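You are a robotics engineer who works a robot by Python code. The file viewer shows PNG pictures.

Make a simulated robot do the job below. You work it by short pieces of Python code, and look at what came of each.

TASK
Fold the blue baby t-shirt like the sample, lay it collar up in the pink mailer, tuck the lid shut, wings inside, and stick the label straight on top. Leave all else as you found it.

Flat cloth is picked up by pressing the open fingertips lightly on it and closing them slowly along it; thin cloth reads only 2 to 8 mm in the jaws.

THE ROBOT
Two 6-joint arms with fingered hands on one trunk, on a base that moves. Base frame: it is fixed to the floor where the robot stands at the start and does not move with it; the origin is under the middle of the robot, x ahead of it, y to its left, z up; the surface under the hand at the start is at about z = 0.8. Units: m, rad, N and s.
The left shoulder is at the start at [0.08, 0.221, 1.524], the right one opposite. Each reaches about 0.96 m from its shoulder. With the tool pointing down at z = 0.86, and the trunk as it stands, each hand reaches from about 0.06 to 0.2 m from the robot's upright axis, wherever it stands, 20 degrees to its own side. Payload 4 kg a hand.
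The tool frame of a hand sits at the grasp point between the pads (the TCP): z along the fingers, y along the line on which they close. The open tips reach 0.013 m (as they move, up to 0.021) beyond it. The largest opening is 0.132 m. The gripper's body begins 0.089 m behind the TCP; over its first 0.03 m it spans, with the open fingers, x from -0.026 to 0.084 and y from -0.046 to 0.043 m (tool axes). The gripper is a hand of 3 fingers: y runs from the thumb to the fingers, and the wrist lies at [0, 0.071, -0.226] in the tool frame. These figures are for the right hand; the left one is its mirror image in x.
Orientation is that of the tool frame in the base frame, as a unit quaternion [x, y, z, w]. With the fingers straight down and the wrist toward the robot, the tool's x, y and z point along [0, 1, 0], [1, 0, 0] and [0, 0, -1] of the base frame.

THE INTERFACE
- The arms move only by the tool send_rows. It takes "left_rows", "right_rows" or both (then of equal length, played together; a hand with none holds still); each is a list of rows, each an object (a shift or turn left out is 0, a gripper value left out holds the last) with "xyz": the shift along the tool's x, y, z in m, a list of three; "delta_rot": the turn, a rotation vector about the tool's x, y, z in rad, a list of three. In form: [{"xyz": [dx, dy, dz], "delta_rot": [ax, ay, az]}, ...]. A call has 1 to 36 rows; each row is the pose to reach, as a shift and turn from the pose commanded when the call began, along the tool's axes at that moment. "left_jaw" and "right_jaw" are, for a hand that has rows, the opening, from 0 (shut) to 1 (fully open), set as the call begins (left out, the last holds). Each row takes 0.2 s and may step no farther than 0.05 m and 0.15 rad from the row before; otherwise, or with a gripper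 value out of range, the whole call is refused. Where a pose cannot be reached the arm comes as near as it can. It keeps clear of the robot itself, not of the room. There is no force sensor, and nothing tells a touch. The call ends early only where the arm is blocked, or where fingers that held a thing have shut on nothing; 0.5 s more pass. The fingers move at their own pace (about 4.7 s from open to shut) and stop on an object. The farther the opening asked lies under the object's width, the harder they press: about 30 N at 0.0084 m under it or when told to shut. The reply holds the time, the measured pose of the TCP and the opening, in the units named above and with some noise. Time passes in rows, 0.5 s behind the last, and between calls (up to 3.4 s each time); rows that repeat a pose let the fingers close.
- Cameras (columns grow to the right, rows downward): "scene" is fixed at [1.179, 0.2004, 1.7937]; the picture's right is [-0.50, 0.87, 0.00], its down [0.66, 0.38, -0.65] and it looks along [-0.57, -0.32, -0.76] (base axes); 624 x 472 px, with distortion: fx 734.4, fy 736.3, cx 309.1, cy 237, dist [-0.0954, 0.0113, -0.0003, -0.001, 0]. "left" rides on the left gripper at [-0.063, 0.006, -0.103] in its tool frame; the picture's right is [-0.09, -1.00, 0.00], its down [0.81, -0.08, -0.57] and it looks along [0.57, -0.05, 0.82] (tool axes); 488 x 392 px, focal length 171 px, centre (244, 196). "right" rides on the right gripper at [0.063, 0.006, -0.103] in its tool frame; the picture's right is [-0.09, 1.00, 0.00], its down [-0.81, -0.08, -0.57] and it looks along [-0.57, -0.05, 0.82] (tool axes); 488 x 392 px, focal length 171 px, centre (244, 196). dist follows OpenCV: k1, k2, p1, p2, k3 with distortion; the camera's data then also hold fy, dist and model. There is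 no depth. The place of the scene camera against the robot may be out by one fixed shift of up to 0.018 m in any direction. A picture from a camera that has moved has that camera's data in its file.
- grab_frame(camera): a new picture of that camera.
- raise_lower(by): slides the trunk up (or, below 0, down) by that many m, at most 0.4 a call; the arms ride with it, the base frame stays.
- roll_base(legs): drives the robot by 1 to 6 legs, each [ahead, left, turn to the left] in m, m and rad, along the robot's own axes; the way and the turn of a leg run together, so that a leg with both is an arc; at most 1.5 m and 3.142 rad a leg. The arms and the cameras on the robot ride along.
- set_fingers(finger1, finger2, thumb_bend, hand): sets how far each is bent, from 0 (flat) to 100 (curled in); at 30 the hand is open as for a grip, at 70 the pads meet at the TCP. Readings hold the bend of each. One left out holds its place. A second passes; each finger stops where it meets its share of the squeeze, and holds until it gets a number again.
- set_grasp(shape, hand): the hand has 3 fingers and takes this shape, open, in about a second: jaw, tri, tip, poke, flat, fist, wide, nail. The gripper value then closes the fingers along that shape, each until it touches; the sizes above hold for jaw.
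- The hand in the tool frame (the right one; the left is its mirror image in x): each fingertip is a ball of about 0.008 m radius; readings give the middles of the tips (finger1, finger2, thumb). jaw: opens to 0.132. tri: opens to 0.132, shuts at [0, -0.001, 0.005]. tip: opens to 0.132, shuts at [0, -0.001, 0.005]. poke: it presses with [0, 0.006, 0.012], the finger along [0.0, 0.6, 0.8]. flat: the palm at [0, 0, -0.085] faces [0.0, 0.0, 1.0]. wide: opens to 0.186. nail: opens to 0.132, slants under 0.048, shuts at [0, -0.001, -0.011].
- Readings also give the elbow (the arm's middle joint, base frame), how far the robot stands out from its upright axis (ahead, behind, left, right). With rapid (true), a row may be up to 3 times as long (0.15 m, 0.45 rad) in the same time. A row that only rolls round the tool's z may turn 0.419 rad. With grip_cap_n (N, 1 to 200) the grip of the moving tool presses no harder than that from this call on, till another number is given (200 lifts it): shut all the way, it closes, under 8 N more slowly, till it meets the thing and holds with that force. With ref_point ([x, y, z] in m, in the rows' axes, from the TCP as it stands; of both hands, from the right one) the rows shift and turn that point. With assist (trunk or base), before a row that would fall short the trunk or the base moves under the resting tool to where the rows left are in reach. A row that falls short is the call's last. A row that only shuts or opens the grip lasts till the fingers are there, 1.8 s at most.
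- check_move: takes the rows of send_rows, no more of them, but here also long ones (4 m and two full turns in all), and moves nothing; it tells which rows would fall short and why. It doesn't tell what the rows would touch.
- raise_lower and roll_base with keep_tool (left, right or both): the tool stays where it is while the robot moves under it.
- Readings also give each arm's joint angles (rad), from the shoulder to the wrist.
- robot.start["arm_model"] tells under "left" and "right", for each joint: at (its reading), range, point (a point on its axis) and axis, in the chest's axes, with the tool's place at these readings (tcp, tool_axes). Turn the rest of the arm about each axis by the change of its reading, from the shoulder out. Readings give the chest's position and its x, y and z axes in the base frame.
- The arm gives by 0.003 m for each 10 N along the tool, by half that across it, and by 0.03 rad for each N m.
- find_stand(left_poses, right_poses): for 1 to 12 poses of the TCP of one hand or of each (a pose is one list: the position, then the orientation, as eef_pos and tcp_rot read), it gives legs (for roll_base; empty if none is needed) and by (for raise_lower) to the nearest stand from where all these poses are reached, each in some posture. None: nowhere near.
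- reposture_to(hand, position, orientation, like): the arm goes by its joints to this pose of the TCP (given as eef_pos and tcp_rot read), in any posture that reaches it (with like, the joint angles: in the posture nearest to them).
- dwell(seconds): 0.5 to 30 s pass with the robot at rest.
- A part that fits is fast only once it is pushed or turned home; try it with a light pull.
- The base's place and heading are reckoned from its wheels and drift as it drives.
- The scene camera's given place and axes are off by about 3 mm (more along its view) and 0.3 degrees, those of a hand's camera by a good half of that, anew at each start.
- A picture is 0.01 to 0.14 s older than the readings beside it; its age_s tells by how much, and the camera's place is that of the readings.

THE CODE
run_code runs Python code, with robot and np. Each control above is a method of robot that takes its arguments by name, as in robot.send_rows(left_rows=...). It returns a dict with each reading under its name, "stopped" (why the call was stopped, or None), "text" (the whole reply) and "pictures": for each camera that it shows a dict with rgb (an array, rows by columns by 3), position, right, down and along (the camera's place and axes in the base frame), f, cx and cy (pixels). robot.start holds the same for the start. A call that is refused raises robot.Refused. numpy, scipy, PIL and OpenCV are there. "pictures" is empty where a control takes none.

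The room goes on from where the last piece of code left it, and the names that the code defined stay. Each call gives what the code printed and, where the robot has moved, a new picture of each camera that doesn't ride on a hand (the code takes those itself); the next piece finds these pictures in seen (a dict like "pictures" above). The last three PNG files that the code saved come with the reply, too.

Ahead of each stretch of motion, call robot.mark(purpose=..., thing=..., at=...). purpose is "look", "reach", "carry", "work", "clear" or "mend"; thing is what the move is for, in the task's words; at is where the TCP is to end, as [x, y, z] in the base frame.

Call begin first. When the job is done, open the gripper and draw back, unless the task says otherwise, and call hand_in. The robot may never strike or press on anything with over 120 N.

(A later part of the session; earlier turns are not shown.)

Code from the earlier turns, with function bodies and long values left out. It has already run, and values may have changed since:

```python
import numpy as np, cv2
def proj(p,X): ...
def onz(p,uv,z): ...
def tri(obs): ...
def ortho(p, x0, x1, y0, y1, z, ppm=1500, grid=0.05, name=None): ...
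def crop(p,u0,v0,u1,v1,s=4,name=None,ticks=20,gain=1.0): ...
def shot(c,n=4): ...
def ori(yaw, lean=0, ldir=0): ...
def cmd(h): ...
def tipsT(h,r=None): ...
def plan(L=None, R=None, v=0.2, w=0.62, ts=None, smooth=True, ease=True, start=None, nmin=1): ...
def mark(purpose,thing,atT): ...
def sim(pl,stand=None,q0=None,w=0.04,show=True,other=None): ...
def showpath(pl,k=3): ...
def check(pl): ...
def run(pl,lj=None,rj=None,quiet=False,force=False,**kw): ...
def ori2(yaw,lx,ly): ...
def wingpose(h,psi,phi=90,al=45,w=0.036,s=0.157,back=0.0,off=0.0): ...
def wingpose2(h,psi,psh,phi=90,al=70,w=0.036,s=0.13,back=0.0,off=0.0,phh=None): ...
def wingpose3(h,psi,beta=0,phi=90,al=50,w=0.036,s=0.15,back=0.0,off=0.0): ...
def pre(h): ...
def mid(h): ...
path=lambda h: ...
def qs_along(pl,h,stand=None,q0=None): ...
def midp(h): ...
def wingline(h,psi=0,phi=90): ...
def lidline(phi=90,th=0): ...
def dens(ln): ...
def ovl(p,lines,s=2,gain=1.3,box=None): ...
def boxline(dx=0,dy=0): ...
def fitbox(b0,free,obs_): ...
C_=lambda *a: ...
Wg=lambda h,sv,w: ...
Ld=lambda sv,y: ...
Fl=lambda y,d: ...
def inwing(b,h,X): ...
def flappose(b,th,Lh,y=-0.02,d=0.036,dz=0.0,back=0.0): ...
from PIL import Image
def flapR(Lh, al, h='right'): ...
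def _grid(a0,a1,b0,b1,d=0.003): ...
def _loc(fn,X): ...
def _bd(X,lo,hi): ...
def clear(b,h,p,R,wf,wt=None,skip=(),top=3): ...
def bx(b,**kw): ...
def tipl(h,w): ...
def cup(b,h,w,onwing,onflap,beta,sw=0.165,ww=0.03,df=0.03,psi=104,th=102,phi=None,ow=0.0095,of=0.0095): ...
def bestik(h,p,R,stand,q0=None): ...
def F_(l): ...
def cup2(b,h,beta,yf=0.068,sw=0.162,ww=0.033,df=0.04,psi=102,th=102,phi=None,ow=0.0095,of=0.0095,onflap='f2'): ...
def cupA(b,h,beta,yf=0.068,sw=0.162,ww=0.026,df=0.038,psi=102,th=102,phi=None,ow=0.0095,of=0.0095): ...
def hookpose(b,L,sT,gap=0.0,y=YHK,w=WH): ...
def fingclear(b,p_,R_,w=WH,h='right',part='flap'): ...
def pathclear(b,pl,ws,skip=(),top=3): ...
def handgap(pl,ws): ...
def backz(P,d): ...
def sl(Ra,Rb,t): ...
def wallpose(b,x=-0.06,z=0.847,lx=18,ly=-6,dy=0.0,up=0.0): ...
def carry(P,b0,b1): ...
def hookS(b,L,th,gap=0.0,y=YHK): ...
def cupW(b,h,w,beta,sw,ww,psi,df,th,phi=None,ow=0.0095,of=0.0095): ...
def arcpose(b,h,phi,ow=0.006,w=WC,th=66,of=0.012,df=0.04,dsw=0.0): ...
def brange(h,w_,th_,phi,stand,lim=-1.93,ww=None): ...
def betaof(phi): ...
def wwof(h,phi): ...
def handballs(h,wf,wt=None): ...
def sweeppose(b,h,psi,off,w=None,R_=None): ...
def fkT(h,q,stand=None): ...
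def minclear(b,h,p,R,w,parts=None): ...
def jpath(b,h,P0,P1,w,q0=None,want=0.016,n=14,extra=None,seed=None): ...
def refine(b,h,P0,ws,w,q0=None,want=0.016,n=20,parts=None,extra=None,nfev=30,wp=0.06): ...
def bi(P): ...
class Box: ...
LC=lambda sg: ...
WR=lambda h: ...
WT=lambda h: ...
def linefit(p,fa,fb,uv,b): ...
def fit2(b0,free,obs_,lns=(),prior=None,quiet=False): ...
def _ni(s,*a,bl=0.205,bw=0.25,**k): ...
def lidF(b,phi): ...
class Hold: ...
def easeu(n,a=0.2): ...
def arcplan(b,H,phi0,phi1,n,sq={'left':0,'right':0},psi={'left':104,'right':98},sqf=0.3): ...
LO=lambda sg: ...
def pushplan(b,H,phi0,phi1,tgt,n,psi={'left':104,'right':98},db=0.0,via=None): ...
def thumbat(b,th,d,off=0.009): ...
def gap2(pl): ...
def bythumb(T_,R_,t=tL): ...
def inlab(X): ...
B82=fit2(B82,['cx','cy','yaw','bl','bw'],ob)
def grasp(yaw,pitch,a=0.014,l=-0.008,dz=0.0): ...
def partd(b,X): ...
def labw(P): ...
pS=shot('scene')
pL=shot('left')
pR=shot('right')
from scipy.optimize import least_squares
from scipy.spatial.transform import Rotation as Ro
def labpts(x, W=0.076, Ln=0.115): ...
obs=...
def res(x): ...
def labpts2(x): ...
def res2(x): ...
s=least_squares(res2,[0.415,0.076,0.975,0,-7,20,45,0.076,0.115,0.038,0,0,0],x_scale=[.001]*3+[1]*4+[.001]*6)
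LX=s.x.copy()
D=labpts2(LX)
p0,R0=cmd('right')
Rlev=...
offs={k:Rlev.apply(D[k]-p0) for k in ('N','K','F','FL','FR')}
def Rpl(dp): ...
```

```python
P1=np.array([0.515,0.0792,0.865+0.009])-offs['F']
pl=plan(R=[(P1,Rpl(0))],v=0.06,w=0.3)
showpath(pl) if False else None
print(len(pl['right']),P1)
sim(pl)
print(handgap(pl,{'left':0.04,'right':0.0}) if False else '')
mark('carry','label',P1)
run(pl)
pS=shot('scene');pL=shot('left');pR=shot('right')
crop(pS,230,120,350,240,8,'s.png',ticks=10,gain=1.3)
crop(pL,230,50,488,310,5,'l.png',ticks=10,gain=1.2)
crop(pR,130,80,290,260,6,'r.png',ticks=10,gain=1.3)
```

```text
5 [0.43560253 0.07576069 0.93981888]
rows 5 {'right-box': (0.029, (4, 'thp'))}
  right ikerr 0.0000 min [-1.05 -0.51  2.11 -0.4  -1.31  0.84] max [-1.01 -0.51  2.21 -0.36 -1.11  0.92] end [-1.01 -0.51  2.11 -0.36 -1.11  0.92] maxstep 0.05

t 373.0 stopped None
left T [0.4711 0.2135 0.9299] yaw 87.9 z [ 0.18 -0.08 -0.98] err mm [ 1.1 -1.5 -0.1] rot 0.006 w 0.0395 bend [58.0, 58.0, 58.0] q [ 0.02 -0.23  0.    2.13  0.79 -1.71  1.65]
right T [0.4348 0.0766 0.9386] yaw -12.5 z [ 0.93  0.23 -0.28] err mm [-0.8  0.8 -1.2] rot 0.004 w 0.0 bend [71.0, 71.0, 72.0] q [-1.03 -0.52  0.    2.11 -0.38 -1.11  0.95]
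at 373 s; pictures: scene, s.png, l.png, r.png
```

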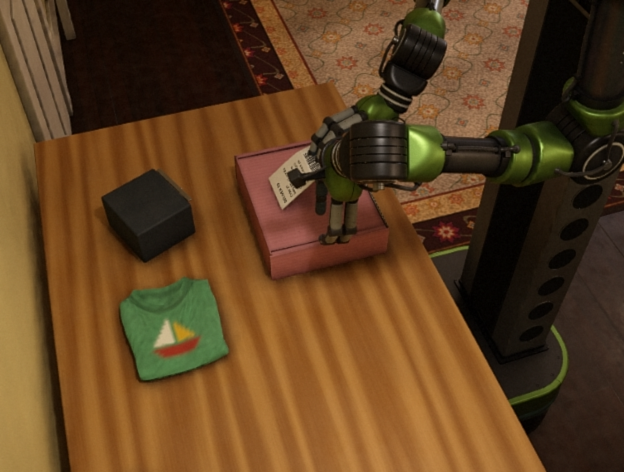

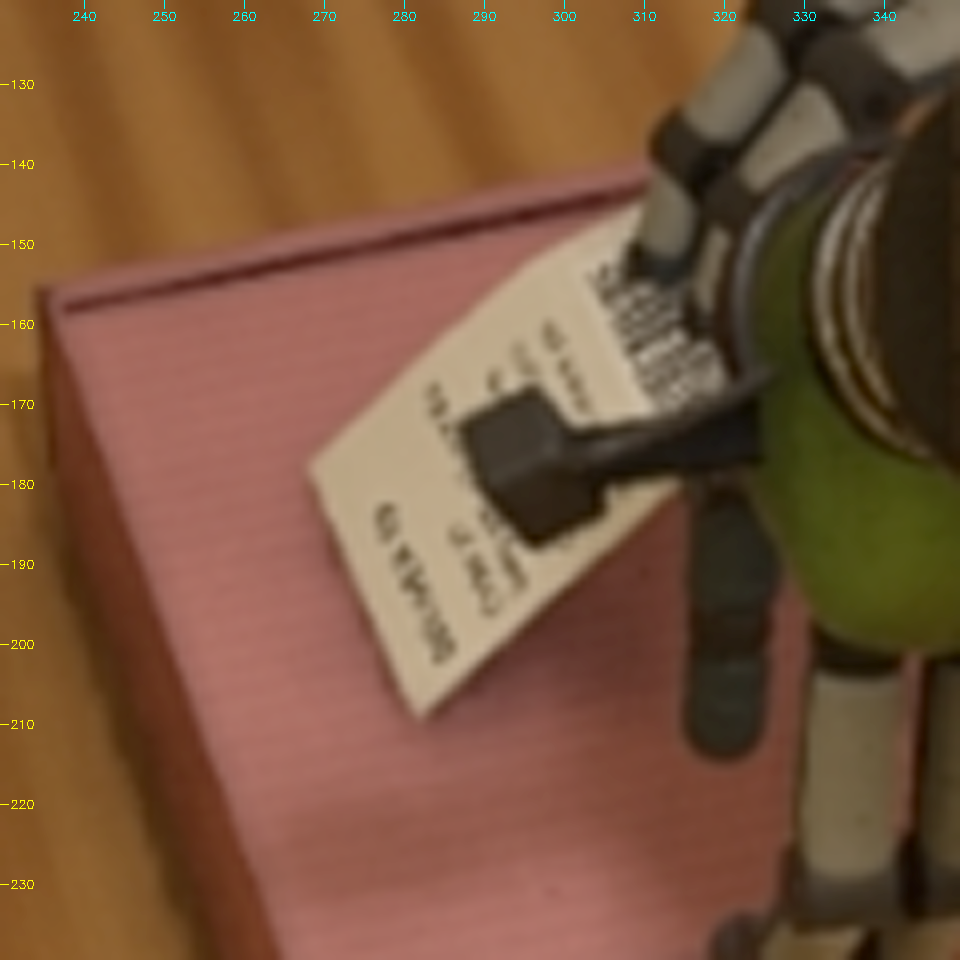

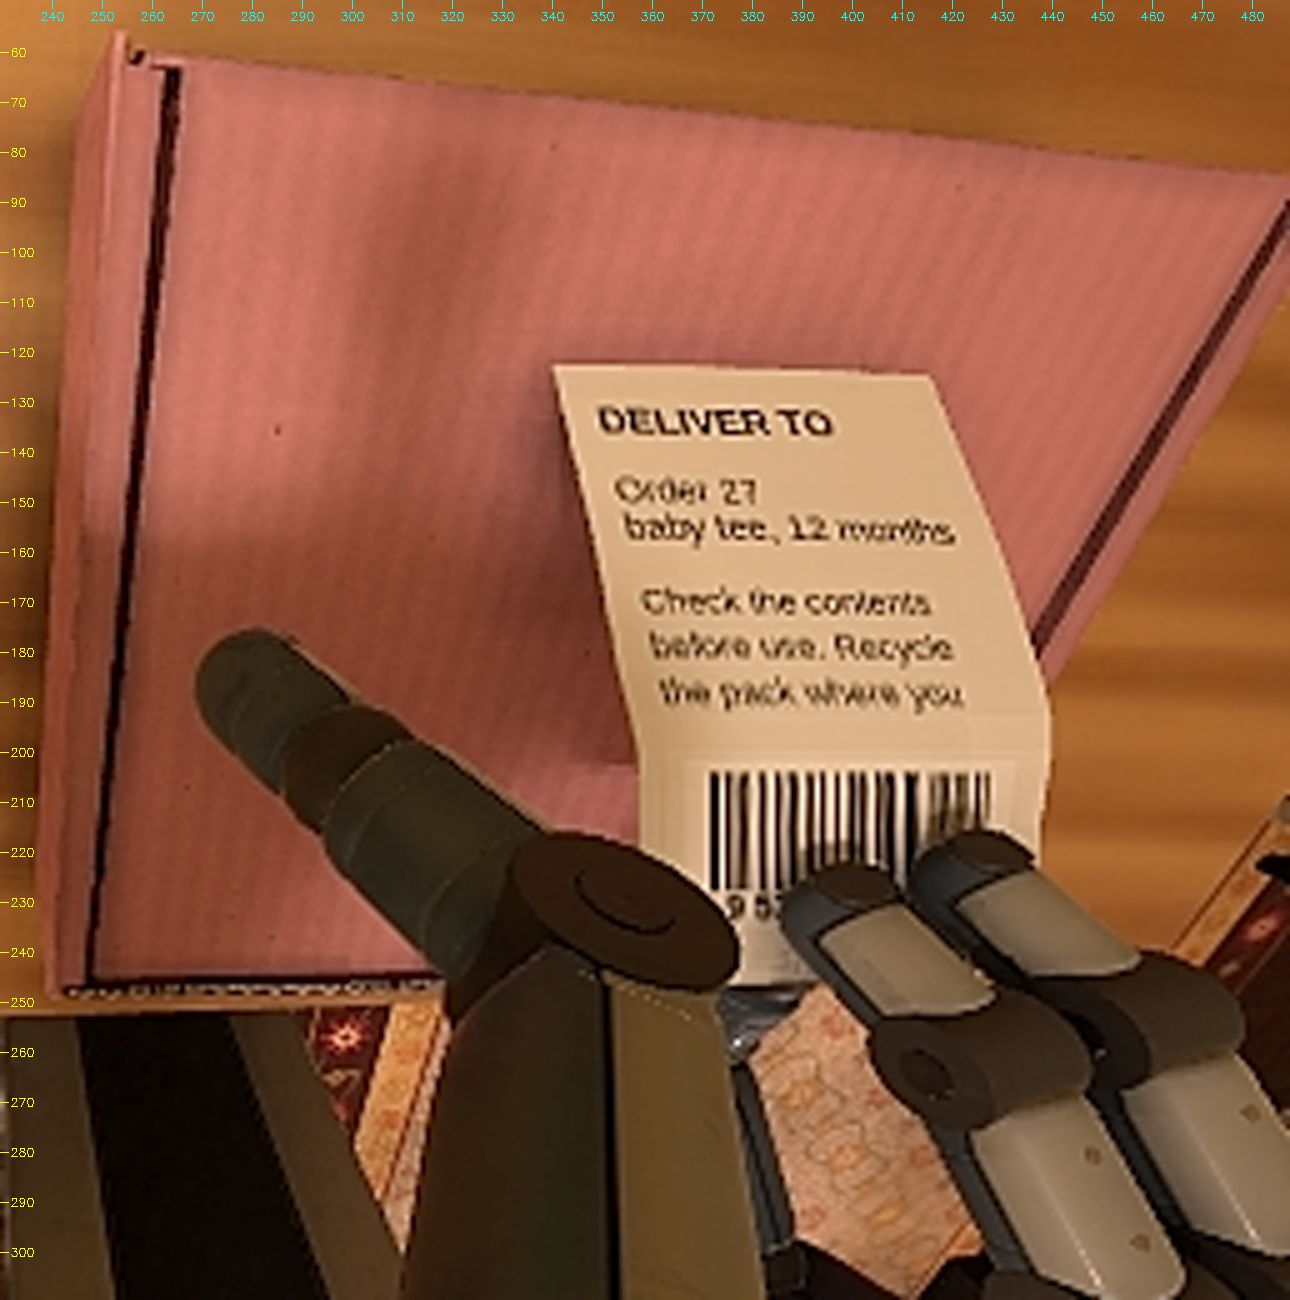

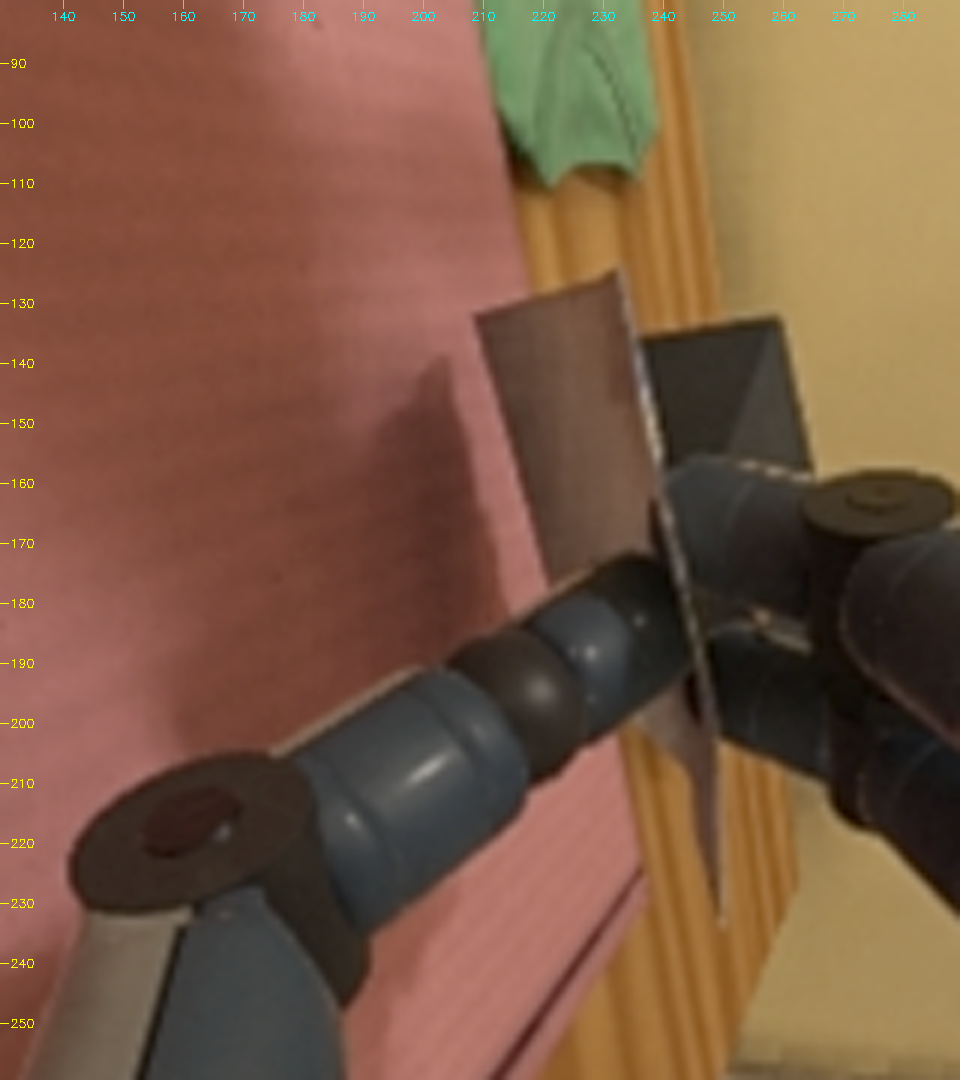

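```python
obs=[(pL,'FL',(340.2,122.4)),(pL,'FR',(415.8,124.8)),(pL,'KL',(357.3,198.5)),(pL,'KR',(439.8,193)),
     (pS,'FL',(281.8,209.5)),(pS,'FR',(267.8,177.5)),(pS,'KR',(296,151.5)),
     (pR,'FL',(208.6,132)),(pR,'NL',(232.8,124.3)),(pR,'NR',(250,234))]
x0=LX.copy();x0[:3]=P1+offs['N'];x0[3:5]=0
s=least_squares(res2,x0,x_scale=[.001]*3+[1]*4+[.001]*6)
print(np.round(s.x,4));print(np.round(res2(s.x),1))
LX2=s.x.copy();D=labpts2(LX2)
for k in D: print(k,np.round(D[k],4))
for n in ('FL','FR'):
    print(n,tri([(p,uv) for p,m,uv in obs if m==n]))
for z in (0.868,0.872,0.876):
    P=onz(pL,[(340.2,122.4),(415.8,124.8)],z);dd=P[0]-P[1];print(z,np.round(P,4).tolist(),round(np.degrees(np.arctan2(-dd[0],dd[1])),2),np.linalg.norm(dd))
    P=onz(pS,[(281.8,209.5),(267.8,177.5)],z);dd=P[0]-P[1];print('   S',np.round(P,4).tolist(),round(np.degrees(np.arctan2(-dd[0],dd[1])),2),np.linalg.norm(dd))
a=ortho(pL,0.34,0.58,-0.07,0.23,0.865,ppm=3000,grid=0.02);b=ortho(pS,0.34,0.58,-0.07,0.23,0.865,ppm=3000,grid=0.02)
Image.fromarray(np.hstack([a,b])).save('o.png')
```

```text
[ 4.28700e-01  7.76000e-02  9.39800e-01  1.41870e+00  2.94000e-02  2.96144e+01  4.08215e+01  7.74000e-02  1.09600e-01  3.74000e-02 -2.00000e-04 -5.00000e-04  5.00000e-04]
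[ 0.8  0.  -1.  -0.2  0.2 -2.3  0.1  2.  -0.6 -0.7 -0.2  0.6  0.8 -0.2 -0.3 -2.3 -0.9  0.8  1.5  0.5 -0.1 -0.2  0.3  0.7 -1.8]
NL [0.4278 0.1163 0.9398]
NR [0.4297 0.0389 0.9397]
N [0.4287 0.0776 0.9398]
KL [0.4603 0.1171 0.9213]
KR [0.4622 0.0397 0.9213]
K [0.4613 0.0784 0.9213]
FL [0.5149 0.1184 0.8741]
FR [0.5168 0.0411 0.8741]
F [0.5158 0.0798 0.8741]
a [-2.480e-02  9.997e-01  5.000e-04]
FL (array([0.51482781, 0.11753244, 0.87233286]), array([0.0005, 0.0016, 0.0021]))
FR (array([0.51672672, 0.04184731, 0.87563631]), array([0.0002, 0.0002]))
0.868 [[0.5148, 0.1153, 0.868], [0.5167, 0.0331, 0.868]] 1.3 0.08227210677994773
   S [[0.5133, 0.1156, 0.868], [0.515, 0.0346, 0.868]] 1.21 0.08107358768723574
0.872 [[0.5149, 0.1179, 0.872], [0.5167, 0.0376, 0.872]] 1.3 0.08036213332016952
   S [[0.5142, 0.1192, 0.872], [0.5159, 0.0385, 0.872]] 1.21 0.08072044425988421
0.876 [[0.5149, 0.1205, 0.876], [0.5167, 0.042, 0.876]] 1.3 0.07845215986039125
   S [[0.5152, 0.1228, 0.876], [0.5169, 0.0424, 0.876]] 1.21 0.08036730083253278
at 373 s; pictures: o.png
```

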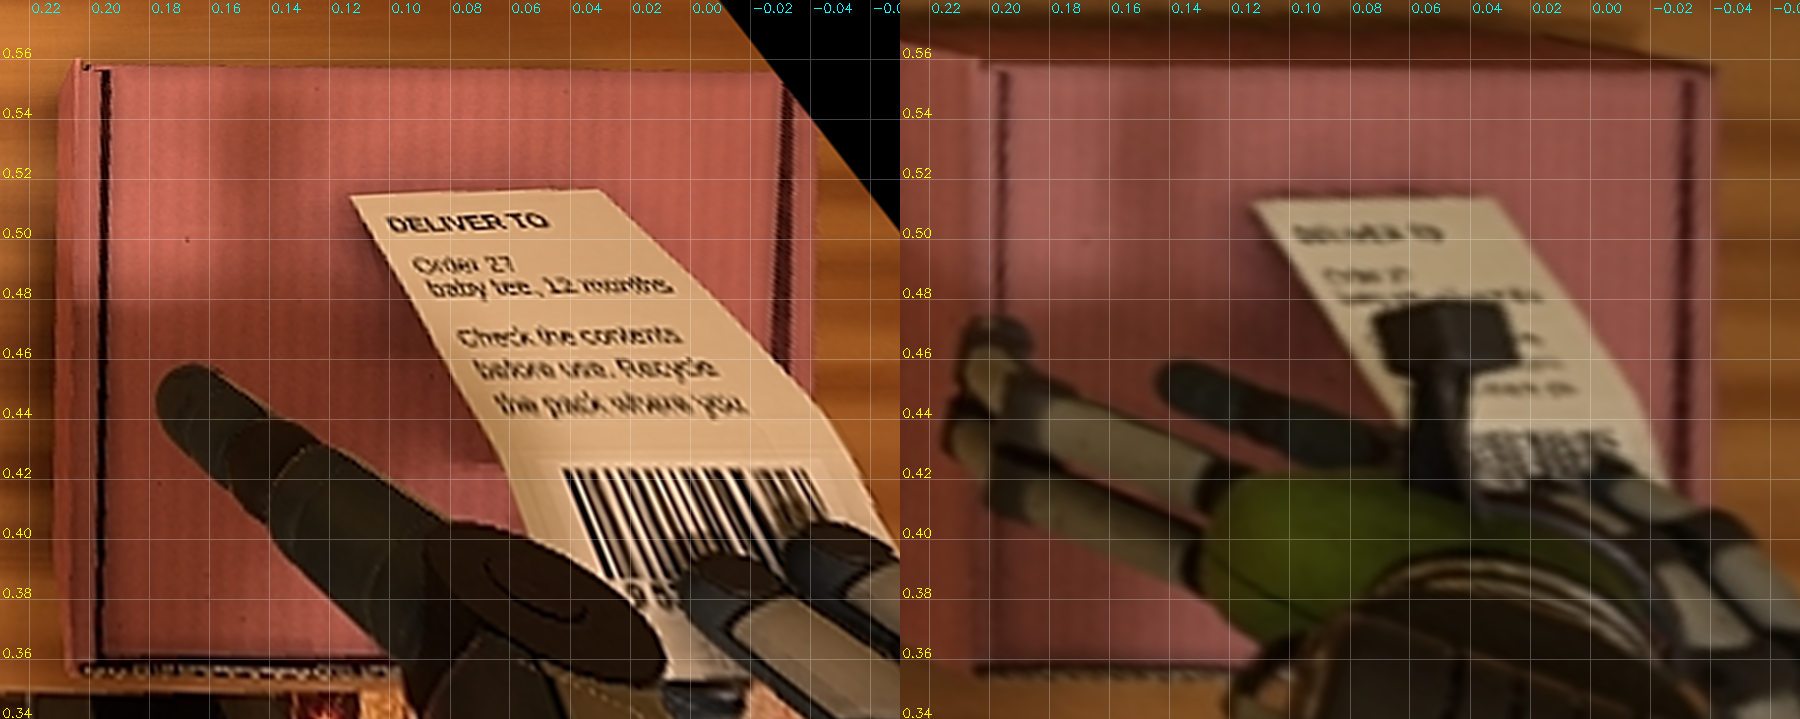

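```python
Rz2=Ro.from_euler('z',-1.8,degrees=True)
Fc=D['F'].copy()
PA=np.array([0.514,0.080,0.8660])+Rz2.apply(P1-Fc);RA=Rz2*Rpl(0)
def Rpl2(dp): return Ro.from_euler('y',dp,degrees=True)*RA
PB=np.array([0.424,PA[1],0.865+0.041]);RB=Rpl2(12)
PM=np.array([0.4275,PA[1],0.865+0.057]);RM=Rpl2(5.5)
print(PA,PB)
rr=[(P1*0.45+PA*0.55+[0,0,0.001],sl(Rpl(0),RA,0.8)),(PA,RA)]
for t in (0.33,0.67,1.0): rr.append((PA+(PM-PA)*t,sl(RA,RM,t)))
for t in (0.35,0.7,0.92,1.0): rr.append((PM+(PB-PM)*t,sl(RM,RB,t)))
LH=np.array([0.498,0.080,0.900]);RLv=ori(89.6,0,0)
pll=plan(L=[(np.array([0.492,0.14,0.925]),ori2(89,4,-2)),(LH,RLv)],v=0.1,nmin=9)
print(len(pll['left']),len(rr))
n=max(len(pll['left']),len(rr))
pl={'left':pll['left']+[pll['left'][-1]]*(n-len(pll['left'])),'right':rr+[rr[-1]]*(n-len(rr))}
for a,b in zip(pl['left'],pl['right']): print(np.round(a[0],3),np.round(b[0],3))
sim(pl);print(check(pl))
print(handgap(pl,{'left':0.04,'right':0.0}))
print(pathclear(B82,pl,{'left':0.04,'right':0.0}))
```

```text
[0.43367778 0.07851821 0.93170751] [0.424      0.07851821 0.906     ]
10 9
[0.473 0.208 0.93 ] [0.435 0.077 0.936]
[0.478 0.192 0.929] [0.434 0.079 0.932]
[0.483 0.177 0.929] [0.432 0.079 0.929]
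[0.488 0.162 0.927] [0.43  0.079 0.925]
[0.491 0.146 0.926] [0.428 0.079 0.922]
[0.493 0.131 0.923] [0.426 0.079 0.916]
[0.495 0.115 0.918] [0.425 0.079 0.911]
[0.497 0.101 0.912] [0.424 0.079 0.907]
[0.498 0.087 0.904] [0.424 0.079 0.906]
[0.498 0.08  0.9  ] [0.424 0.079 0.906]
rows 10 {'left-box': (0.021, (9, 'f1d')), 'right-box': (0.002, (8, 'thm')), 'arms': (0.032, (4, 'thm', 'f1d'))}
  left ikerr 0.0000 min [-0.39 -0.21  1.82  0.64 -1.7   1.67] max [-0.    0.02  2.11  0.79 -1.54  2.04] end [-0.39  0.02  1.82  0.64 -1.54  2.04] maxstep 0.06
  right ikerr 0.0000 min [-1.05 -0.5   2.07 -0.4  -1.25  0.87] max [-0.96 -0.46  2.09 -0.17 -1.13  1.  ] end [-0.96 -0.46  2.09 -0.17 -1.25  0.87] maxstep 0.04
True
hand gap 0.04 at 4
None
left [('thtip-lid', (20.8, 9)), ('f2tip-lid', (20.8, 9)), ('f1tip-lid', (20.8, 9))]
right [('thm-lid', (12.1, 8)), ('thm-flap', (12.5, 8)), ('thd-lid', (12.9, 8))]
None
at 373 s; pictures: scene
```

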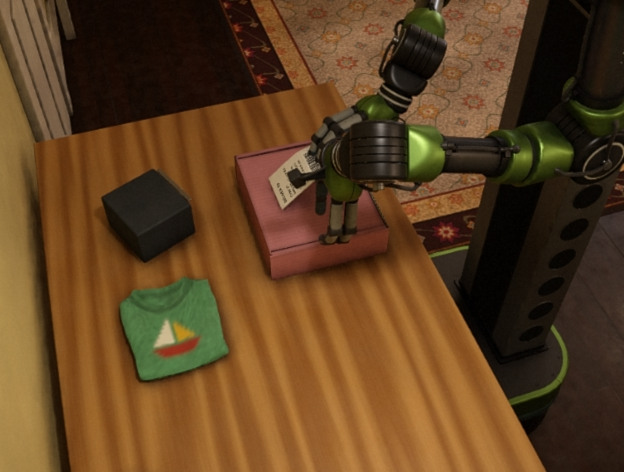

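```python
mark('carry','label',PB)
run(pl)
pS=shot('scene');pL=shot('left');pR=shot('right')
crop(pL,0,0,488,392,3,'l.png',ticks=20,gain=1.2)
crop(pR,100,60,320,280,5,'r.png',ticks=10,gain=1.3)
a=ortho(pL,0.34,0.58,-0.07,0.23,0.865,ppm=3000,grid=0.02);b=ortho(pS,0.34,0.58,-0.07,0.23,0.865,ppm=3000,grid=0.02)
Image.fromarray(np.hstack([a,b])).save('o.png')
```

```text
t 375.6 stopped None
left T [0.499  0.0783 0.8996] yaw 89.7 z [ 0.  0. -1.] err mm [ 1.  -1.7 -0.4] rot 0.002 w 0.0395 bend [58.0, 58.0, 58.0] q [-0.4   0.01  0.    1.84  0.64 -1.54  2.05]
right T [0.4234 0.0794 0.9046] yaw -8.5 z [ 0.86  0.2  -0.47] err mm [-0.6  0.8 -1.4] rot 0.002 w 0.0 bend [71.0, 71.0, 72.0] q [-0.98 -0.47  0.    2.09 -0.19 -1.25  0.9 ]
at 376 s; pictures: scene, l.png, r.png, o.png
```

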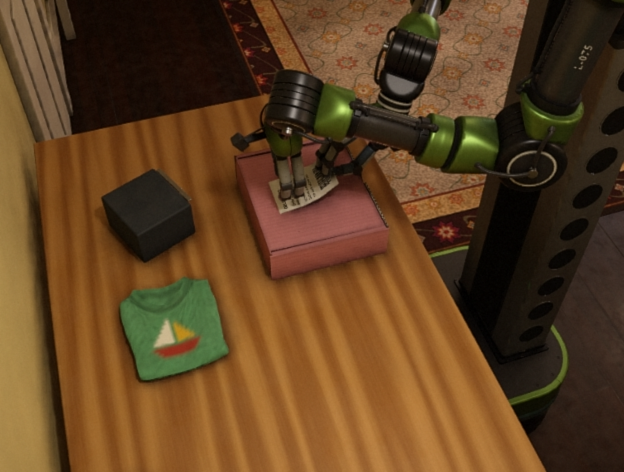

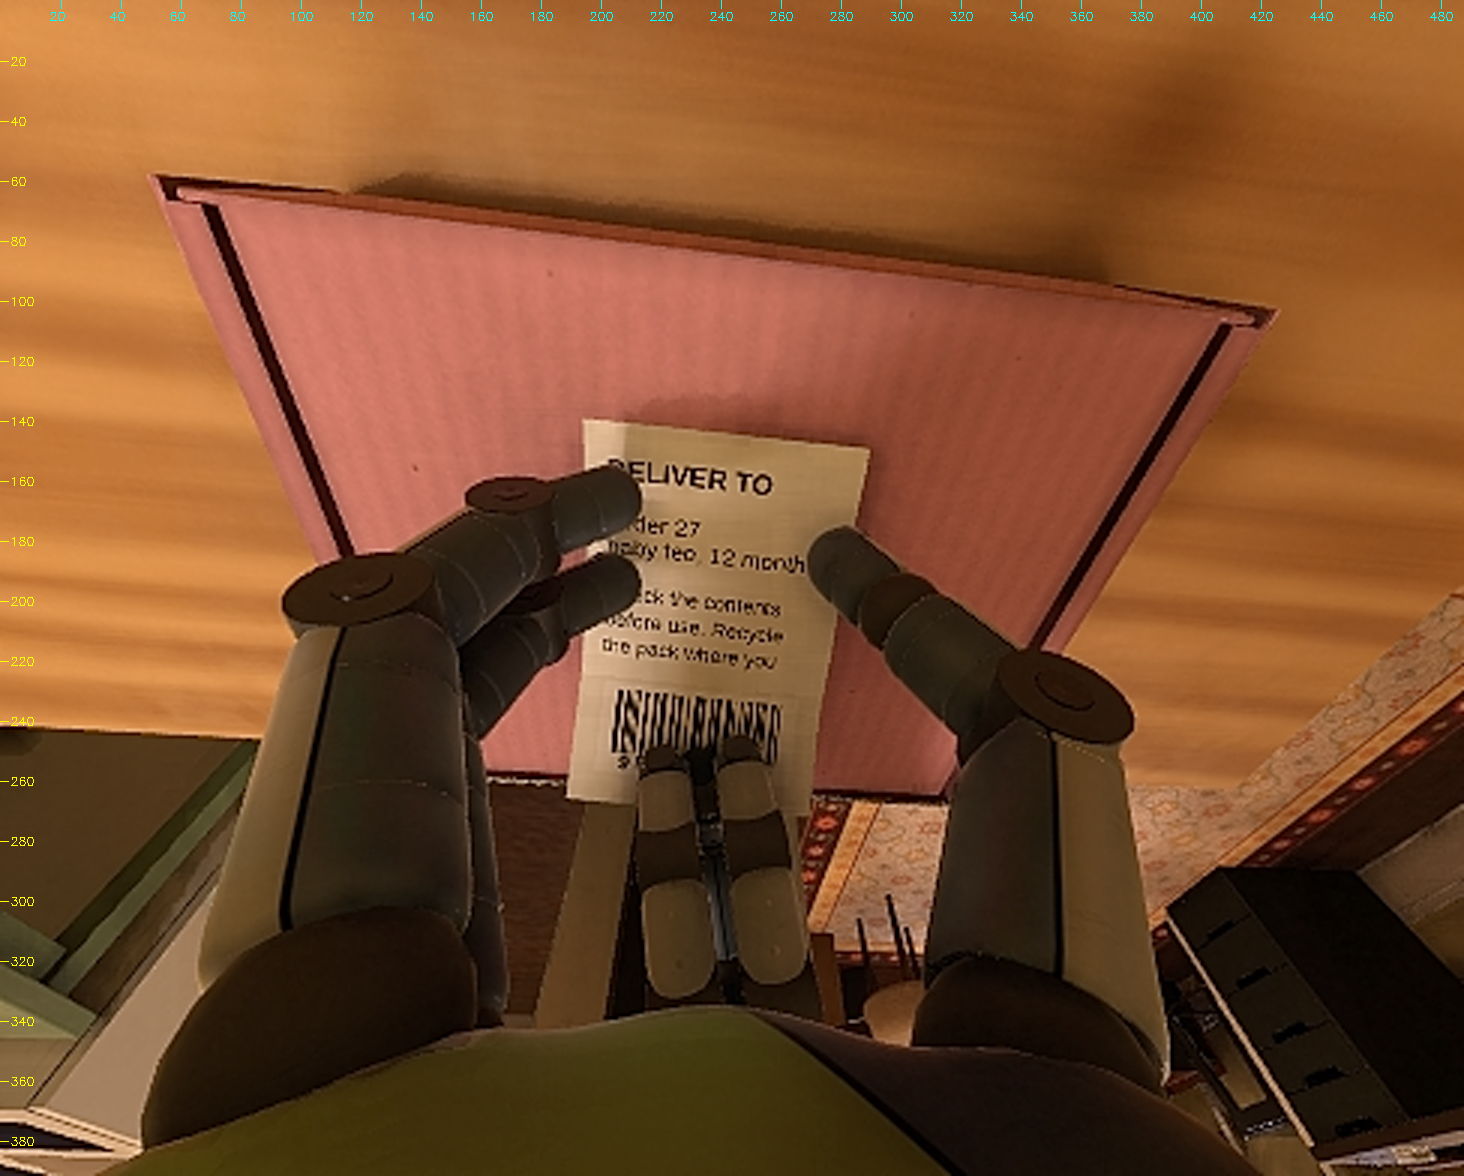

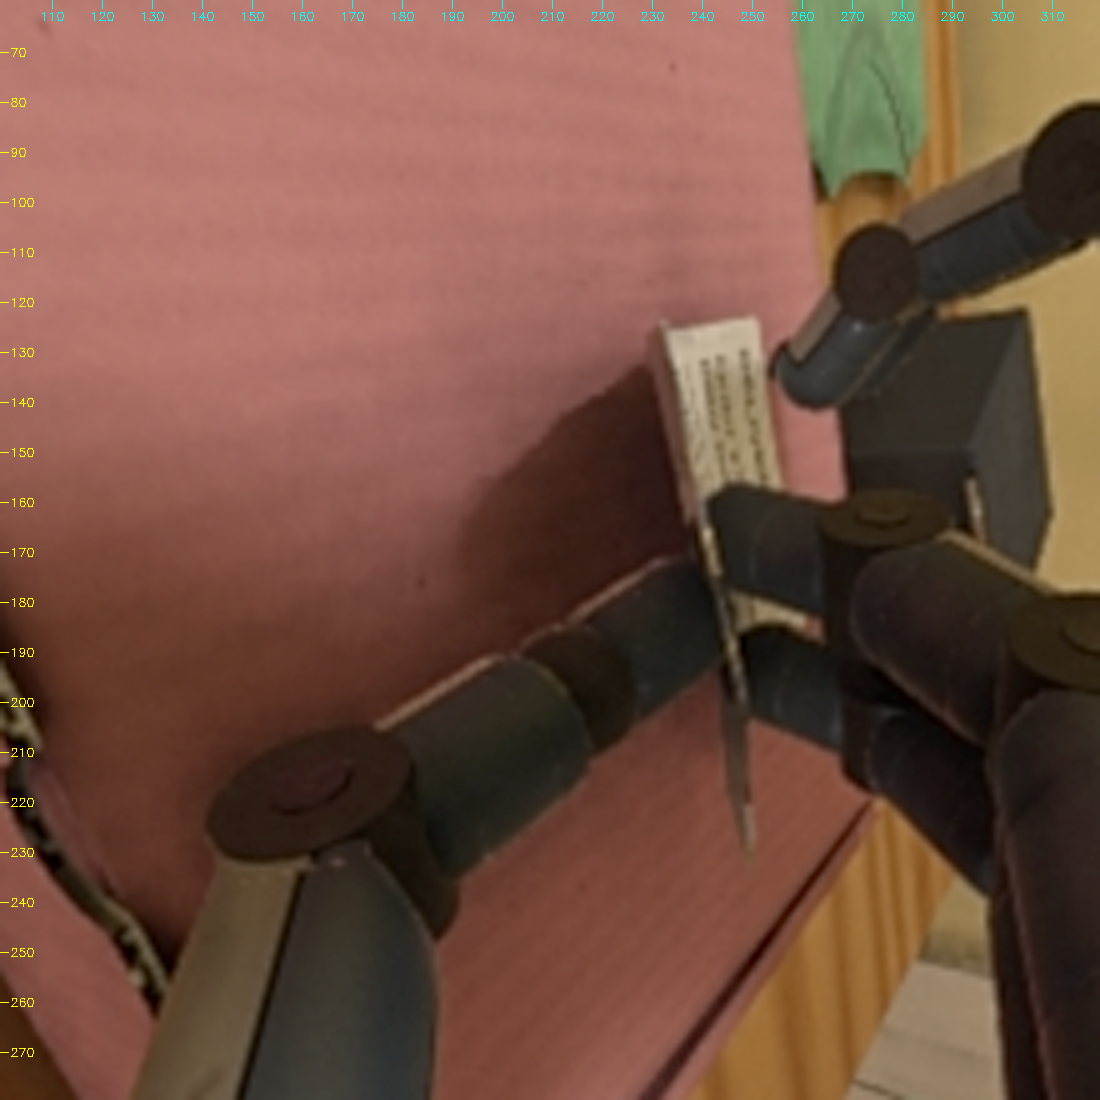

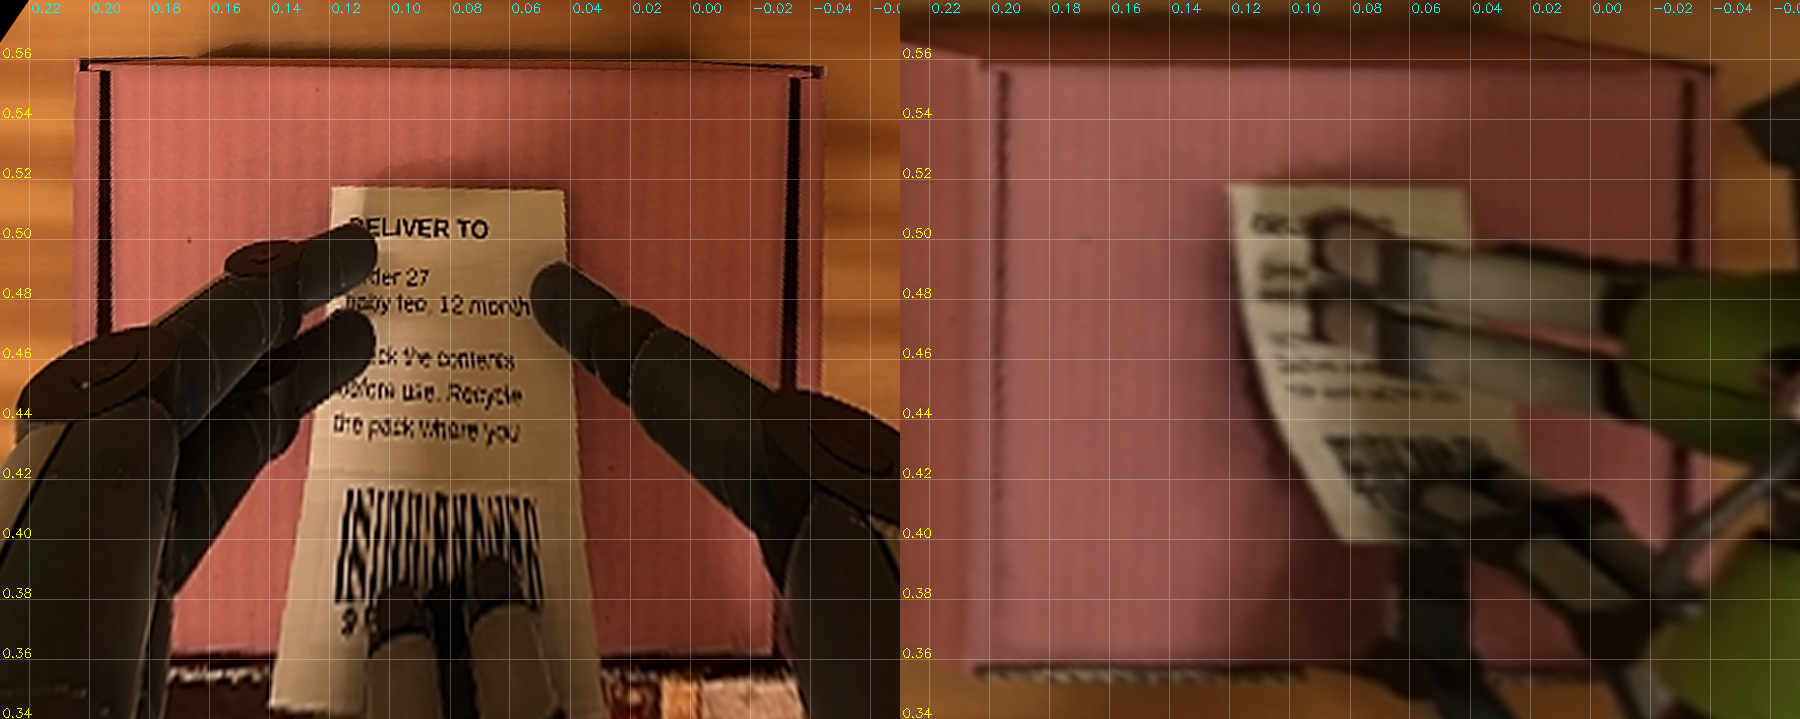

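```python
LP=np.array([0.4995,0.082,0.8755])
pl={'left':[(np.array([0.499,0.0815,0.890]),RLv),(np.array([0.4995,0.082,0.882]),RLv),(np.array([0.4995,0.082,0.878]),RLv),(LP,RLv)]}
mark('work','label',LP)
run(pl)
pS=shot('scene');pL=shot('left');pR=shot('right')
crop(pL,0,0,488,392,3,'l.png',ticks=20,gain=1.2)
crop(pR,100,60,320,280,5,'r.png',ticks=10,gain=1.3)
a=ortho(pL,0.34,0.58,-0.07,0.23,0.865,ppm=3000,grid=0.02);b=ortho(pS,0.34,0.58,-0.07,0.23,0.865,ppm=3000,grid=0.02)
Image.fromarray(np.hstack([a,b])).save('o.png')
print(tipsT('left'))
```

```text
t 376.7 stopped None
left T [0.5011 0.0792 0.88  ] yaw 89.7 z [ 0.01 -0.   -1.  ] err mm [ 1.6 -2.8  4.5] rot 0.008 w 0.0401 bend [58.0, 58.0, 58.0] q [-0.39  0.    0.    1.78  0.64 -1.49  2.  ]
right T [0.4235 0.0791 0.9043] yaw -8.5 z [ 0.86  0.2  -0.47] err mm [-0.5  0.5 -1.7] rot 0.002 w 0.0 bend [71.0, 71.0, 72.0] q [-0.98 -0.47  0.    2.09 -0.18 -1.25  0.89]
[[0.51337885 0.10652469 0.87525795]
 [0.48868185 0.10724301 0.87520969]
 [0.50140816 0.051085   0.87621895]]
at 377 s; pictures: scene, l.png, r.png, o.png
```

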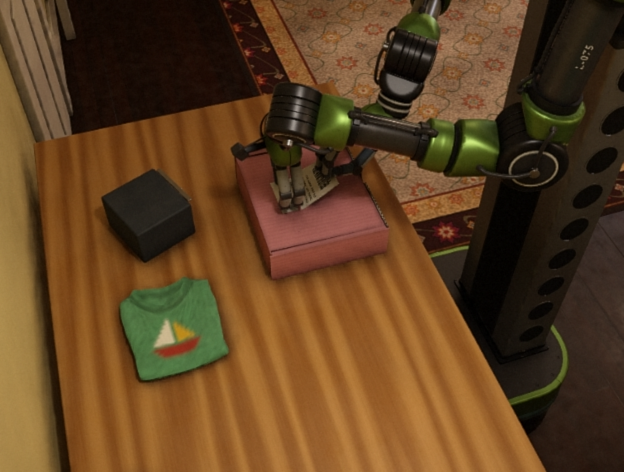

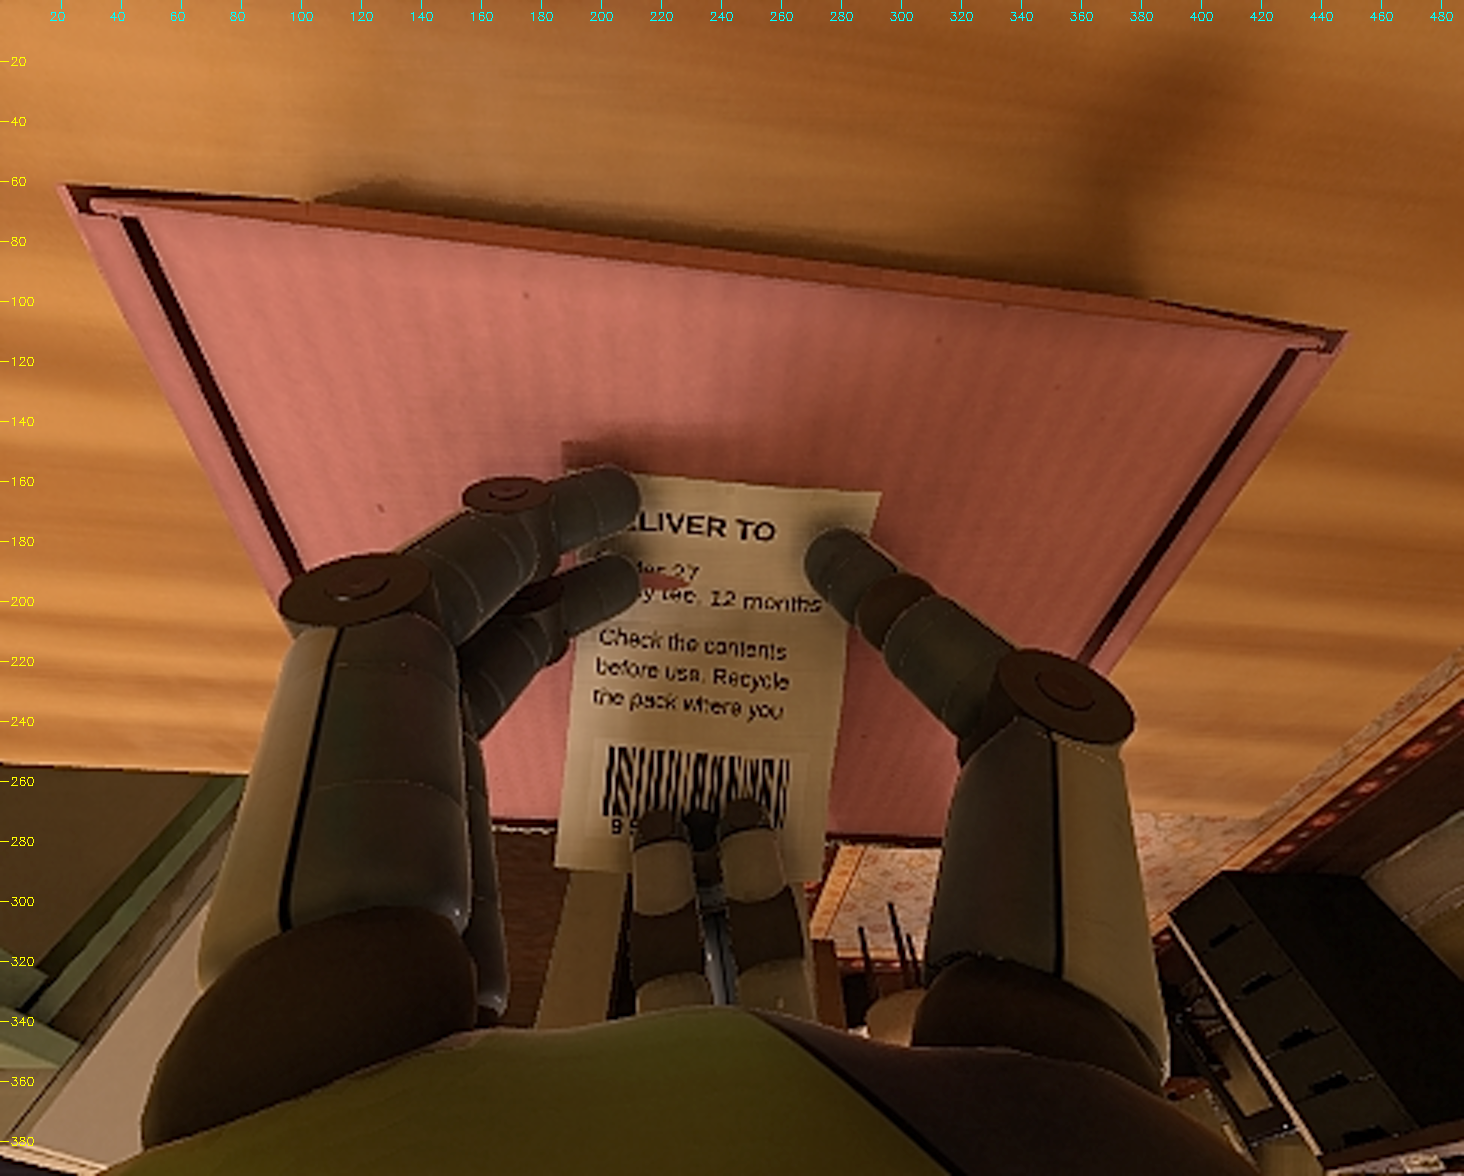

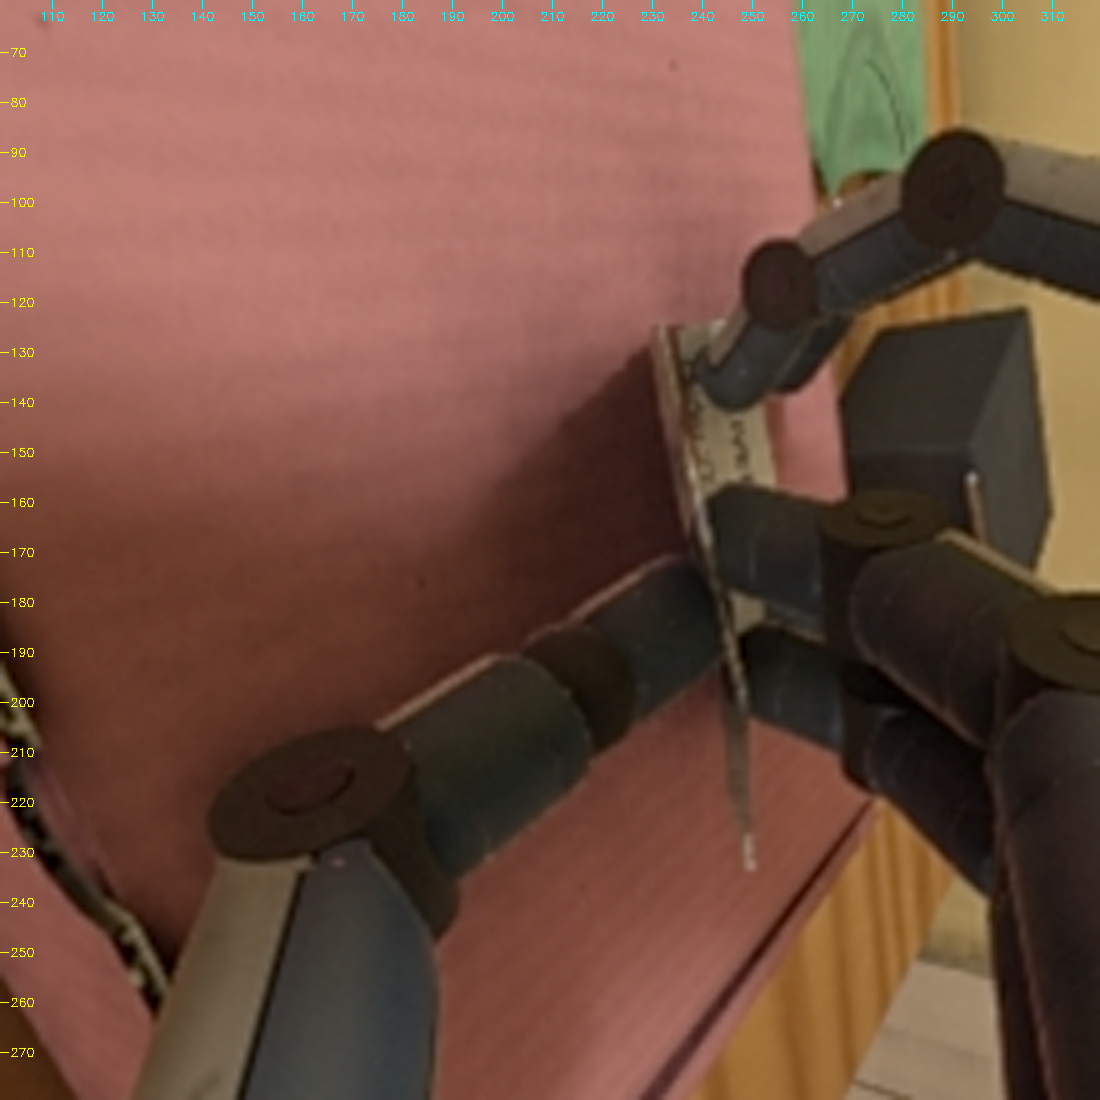

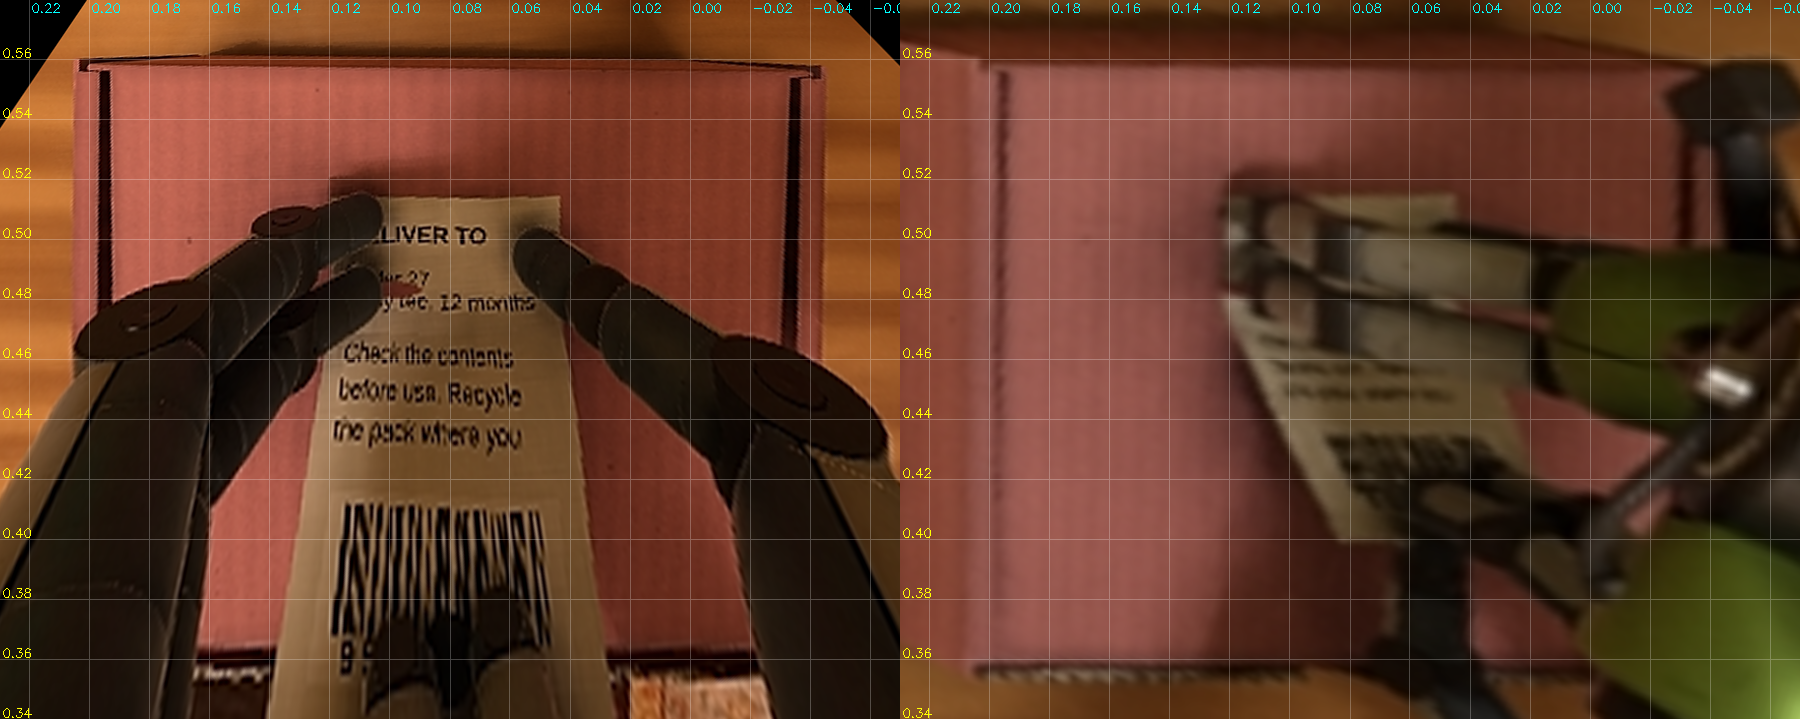

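```python
zb=RB.as_matrix()[:,2]
rr=[(PB,RB),(PB,RB)]
pl2=plan(R=[(PB+np.array([-0.028,-0.004,0.009]),RB),(PB+np.array([-0.07,-0.035,0.03]),RB)],v=0.1)
pl={'right':rr+pl2['right']}
for b in pl['right']: print(np.round(b[0],3))
sim(pl,w=0.02);pathclear(B82,pl,{'right':0.02,'left':0.04})
mark('clear','label',pl['right'][-1][0])
run(pl,rj=0.02/0.132)
pS=shot('scene');pL=shot('left');pR=shot('right')
crop(pL,0,0,488,392,3,'l.png',ticks=20,gain=1.2)
crop(pR,100,20,340,280,5,'r.png',ticks=10,gain=1.3)
a=ortho(pL,0.34,0.58,-0.07,0.23,0.865,ppm=3000,grid=0.02);b=ortho(pS,0.34,0.58,-0.07,0.23,0.865,ppm=3000,grid=0.02)
Image.fromarray(np.hstack([a,b])).save('o.png')
```

```text
[0.424 0.079 0.906]
[0.424 0.079 0.906]
[0.416 0.078 0.908]
[0.399 0.075 0.914]
[0.384 0.07  0.92 ]
[0.371 0.061 0.926]
[0.359 0.05  0.933]
[0.354 0.044 0.936]
rows 8 {'right-box': (0.009, (1, 'thm')), 'arms': (0.044, (1, 'f2p', 'f1d'))}
  right ikerr 0.0000 min [-1.21 -0.65  2.09 -0.26 -1.3   0.87] max [-0.96 -0.46  2.27 -0.17 -1.25  1.13] end [-1.21 -0.65  2.27 -0.26 -1.3   1.13] maxstep 0.06
right [('thd-lid', (6.5, 0)), ('thm-lid', (7.1, 0)), ('thm-flap', (8.9, 0))]
t 380.4 stopped None
left T [0.5006 0.0794 0.8793] yaw 89.7 z [ 0.01  0.   -1.  ] err mm [ 1.1 -2.6  3.8] rot 0.008 w 0.0403 bend [58.0, 58.0, 58.0] q [-0.4   0.    0.    1.78  0.63 -1.49  2.  ]
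right T [0.353  0.0443 0.9338] yaw -8.6 z [ 0.86  0.2  -0.47] err mm [-1.   0.8 -2.2] rot 0.003 w 0.0209 bend [64.0, 64.0, 64.0] q [-1.25 -0.65  0.    2.27 -0.28 -1.31  1.17]
at 380 s; pictures: scene, l.png, r.png, o.png
```

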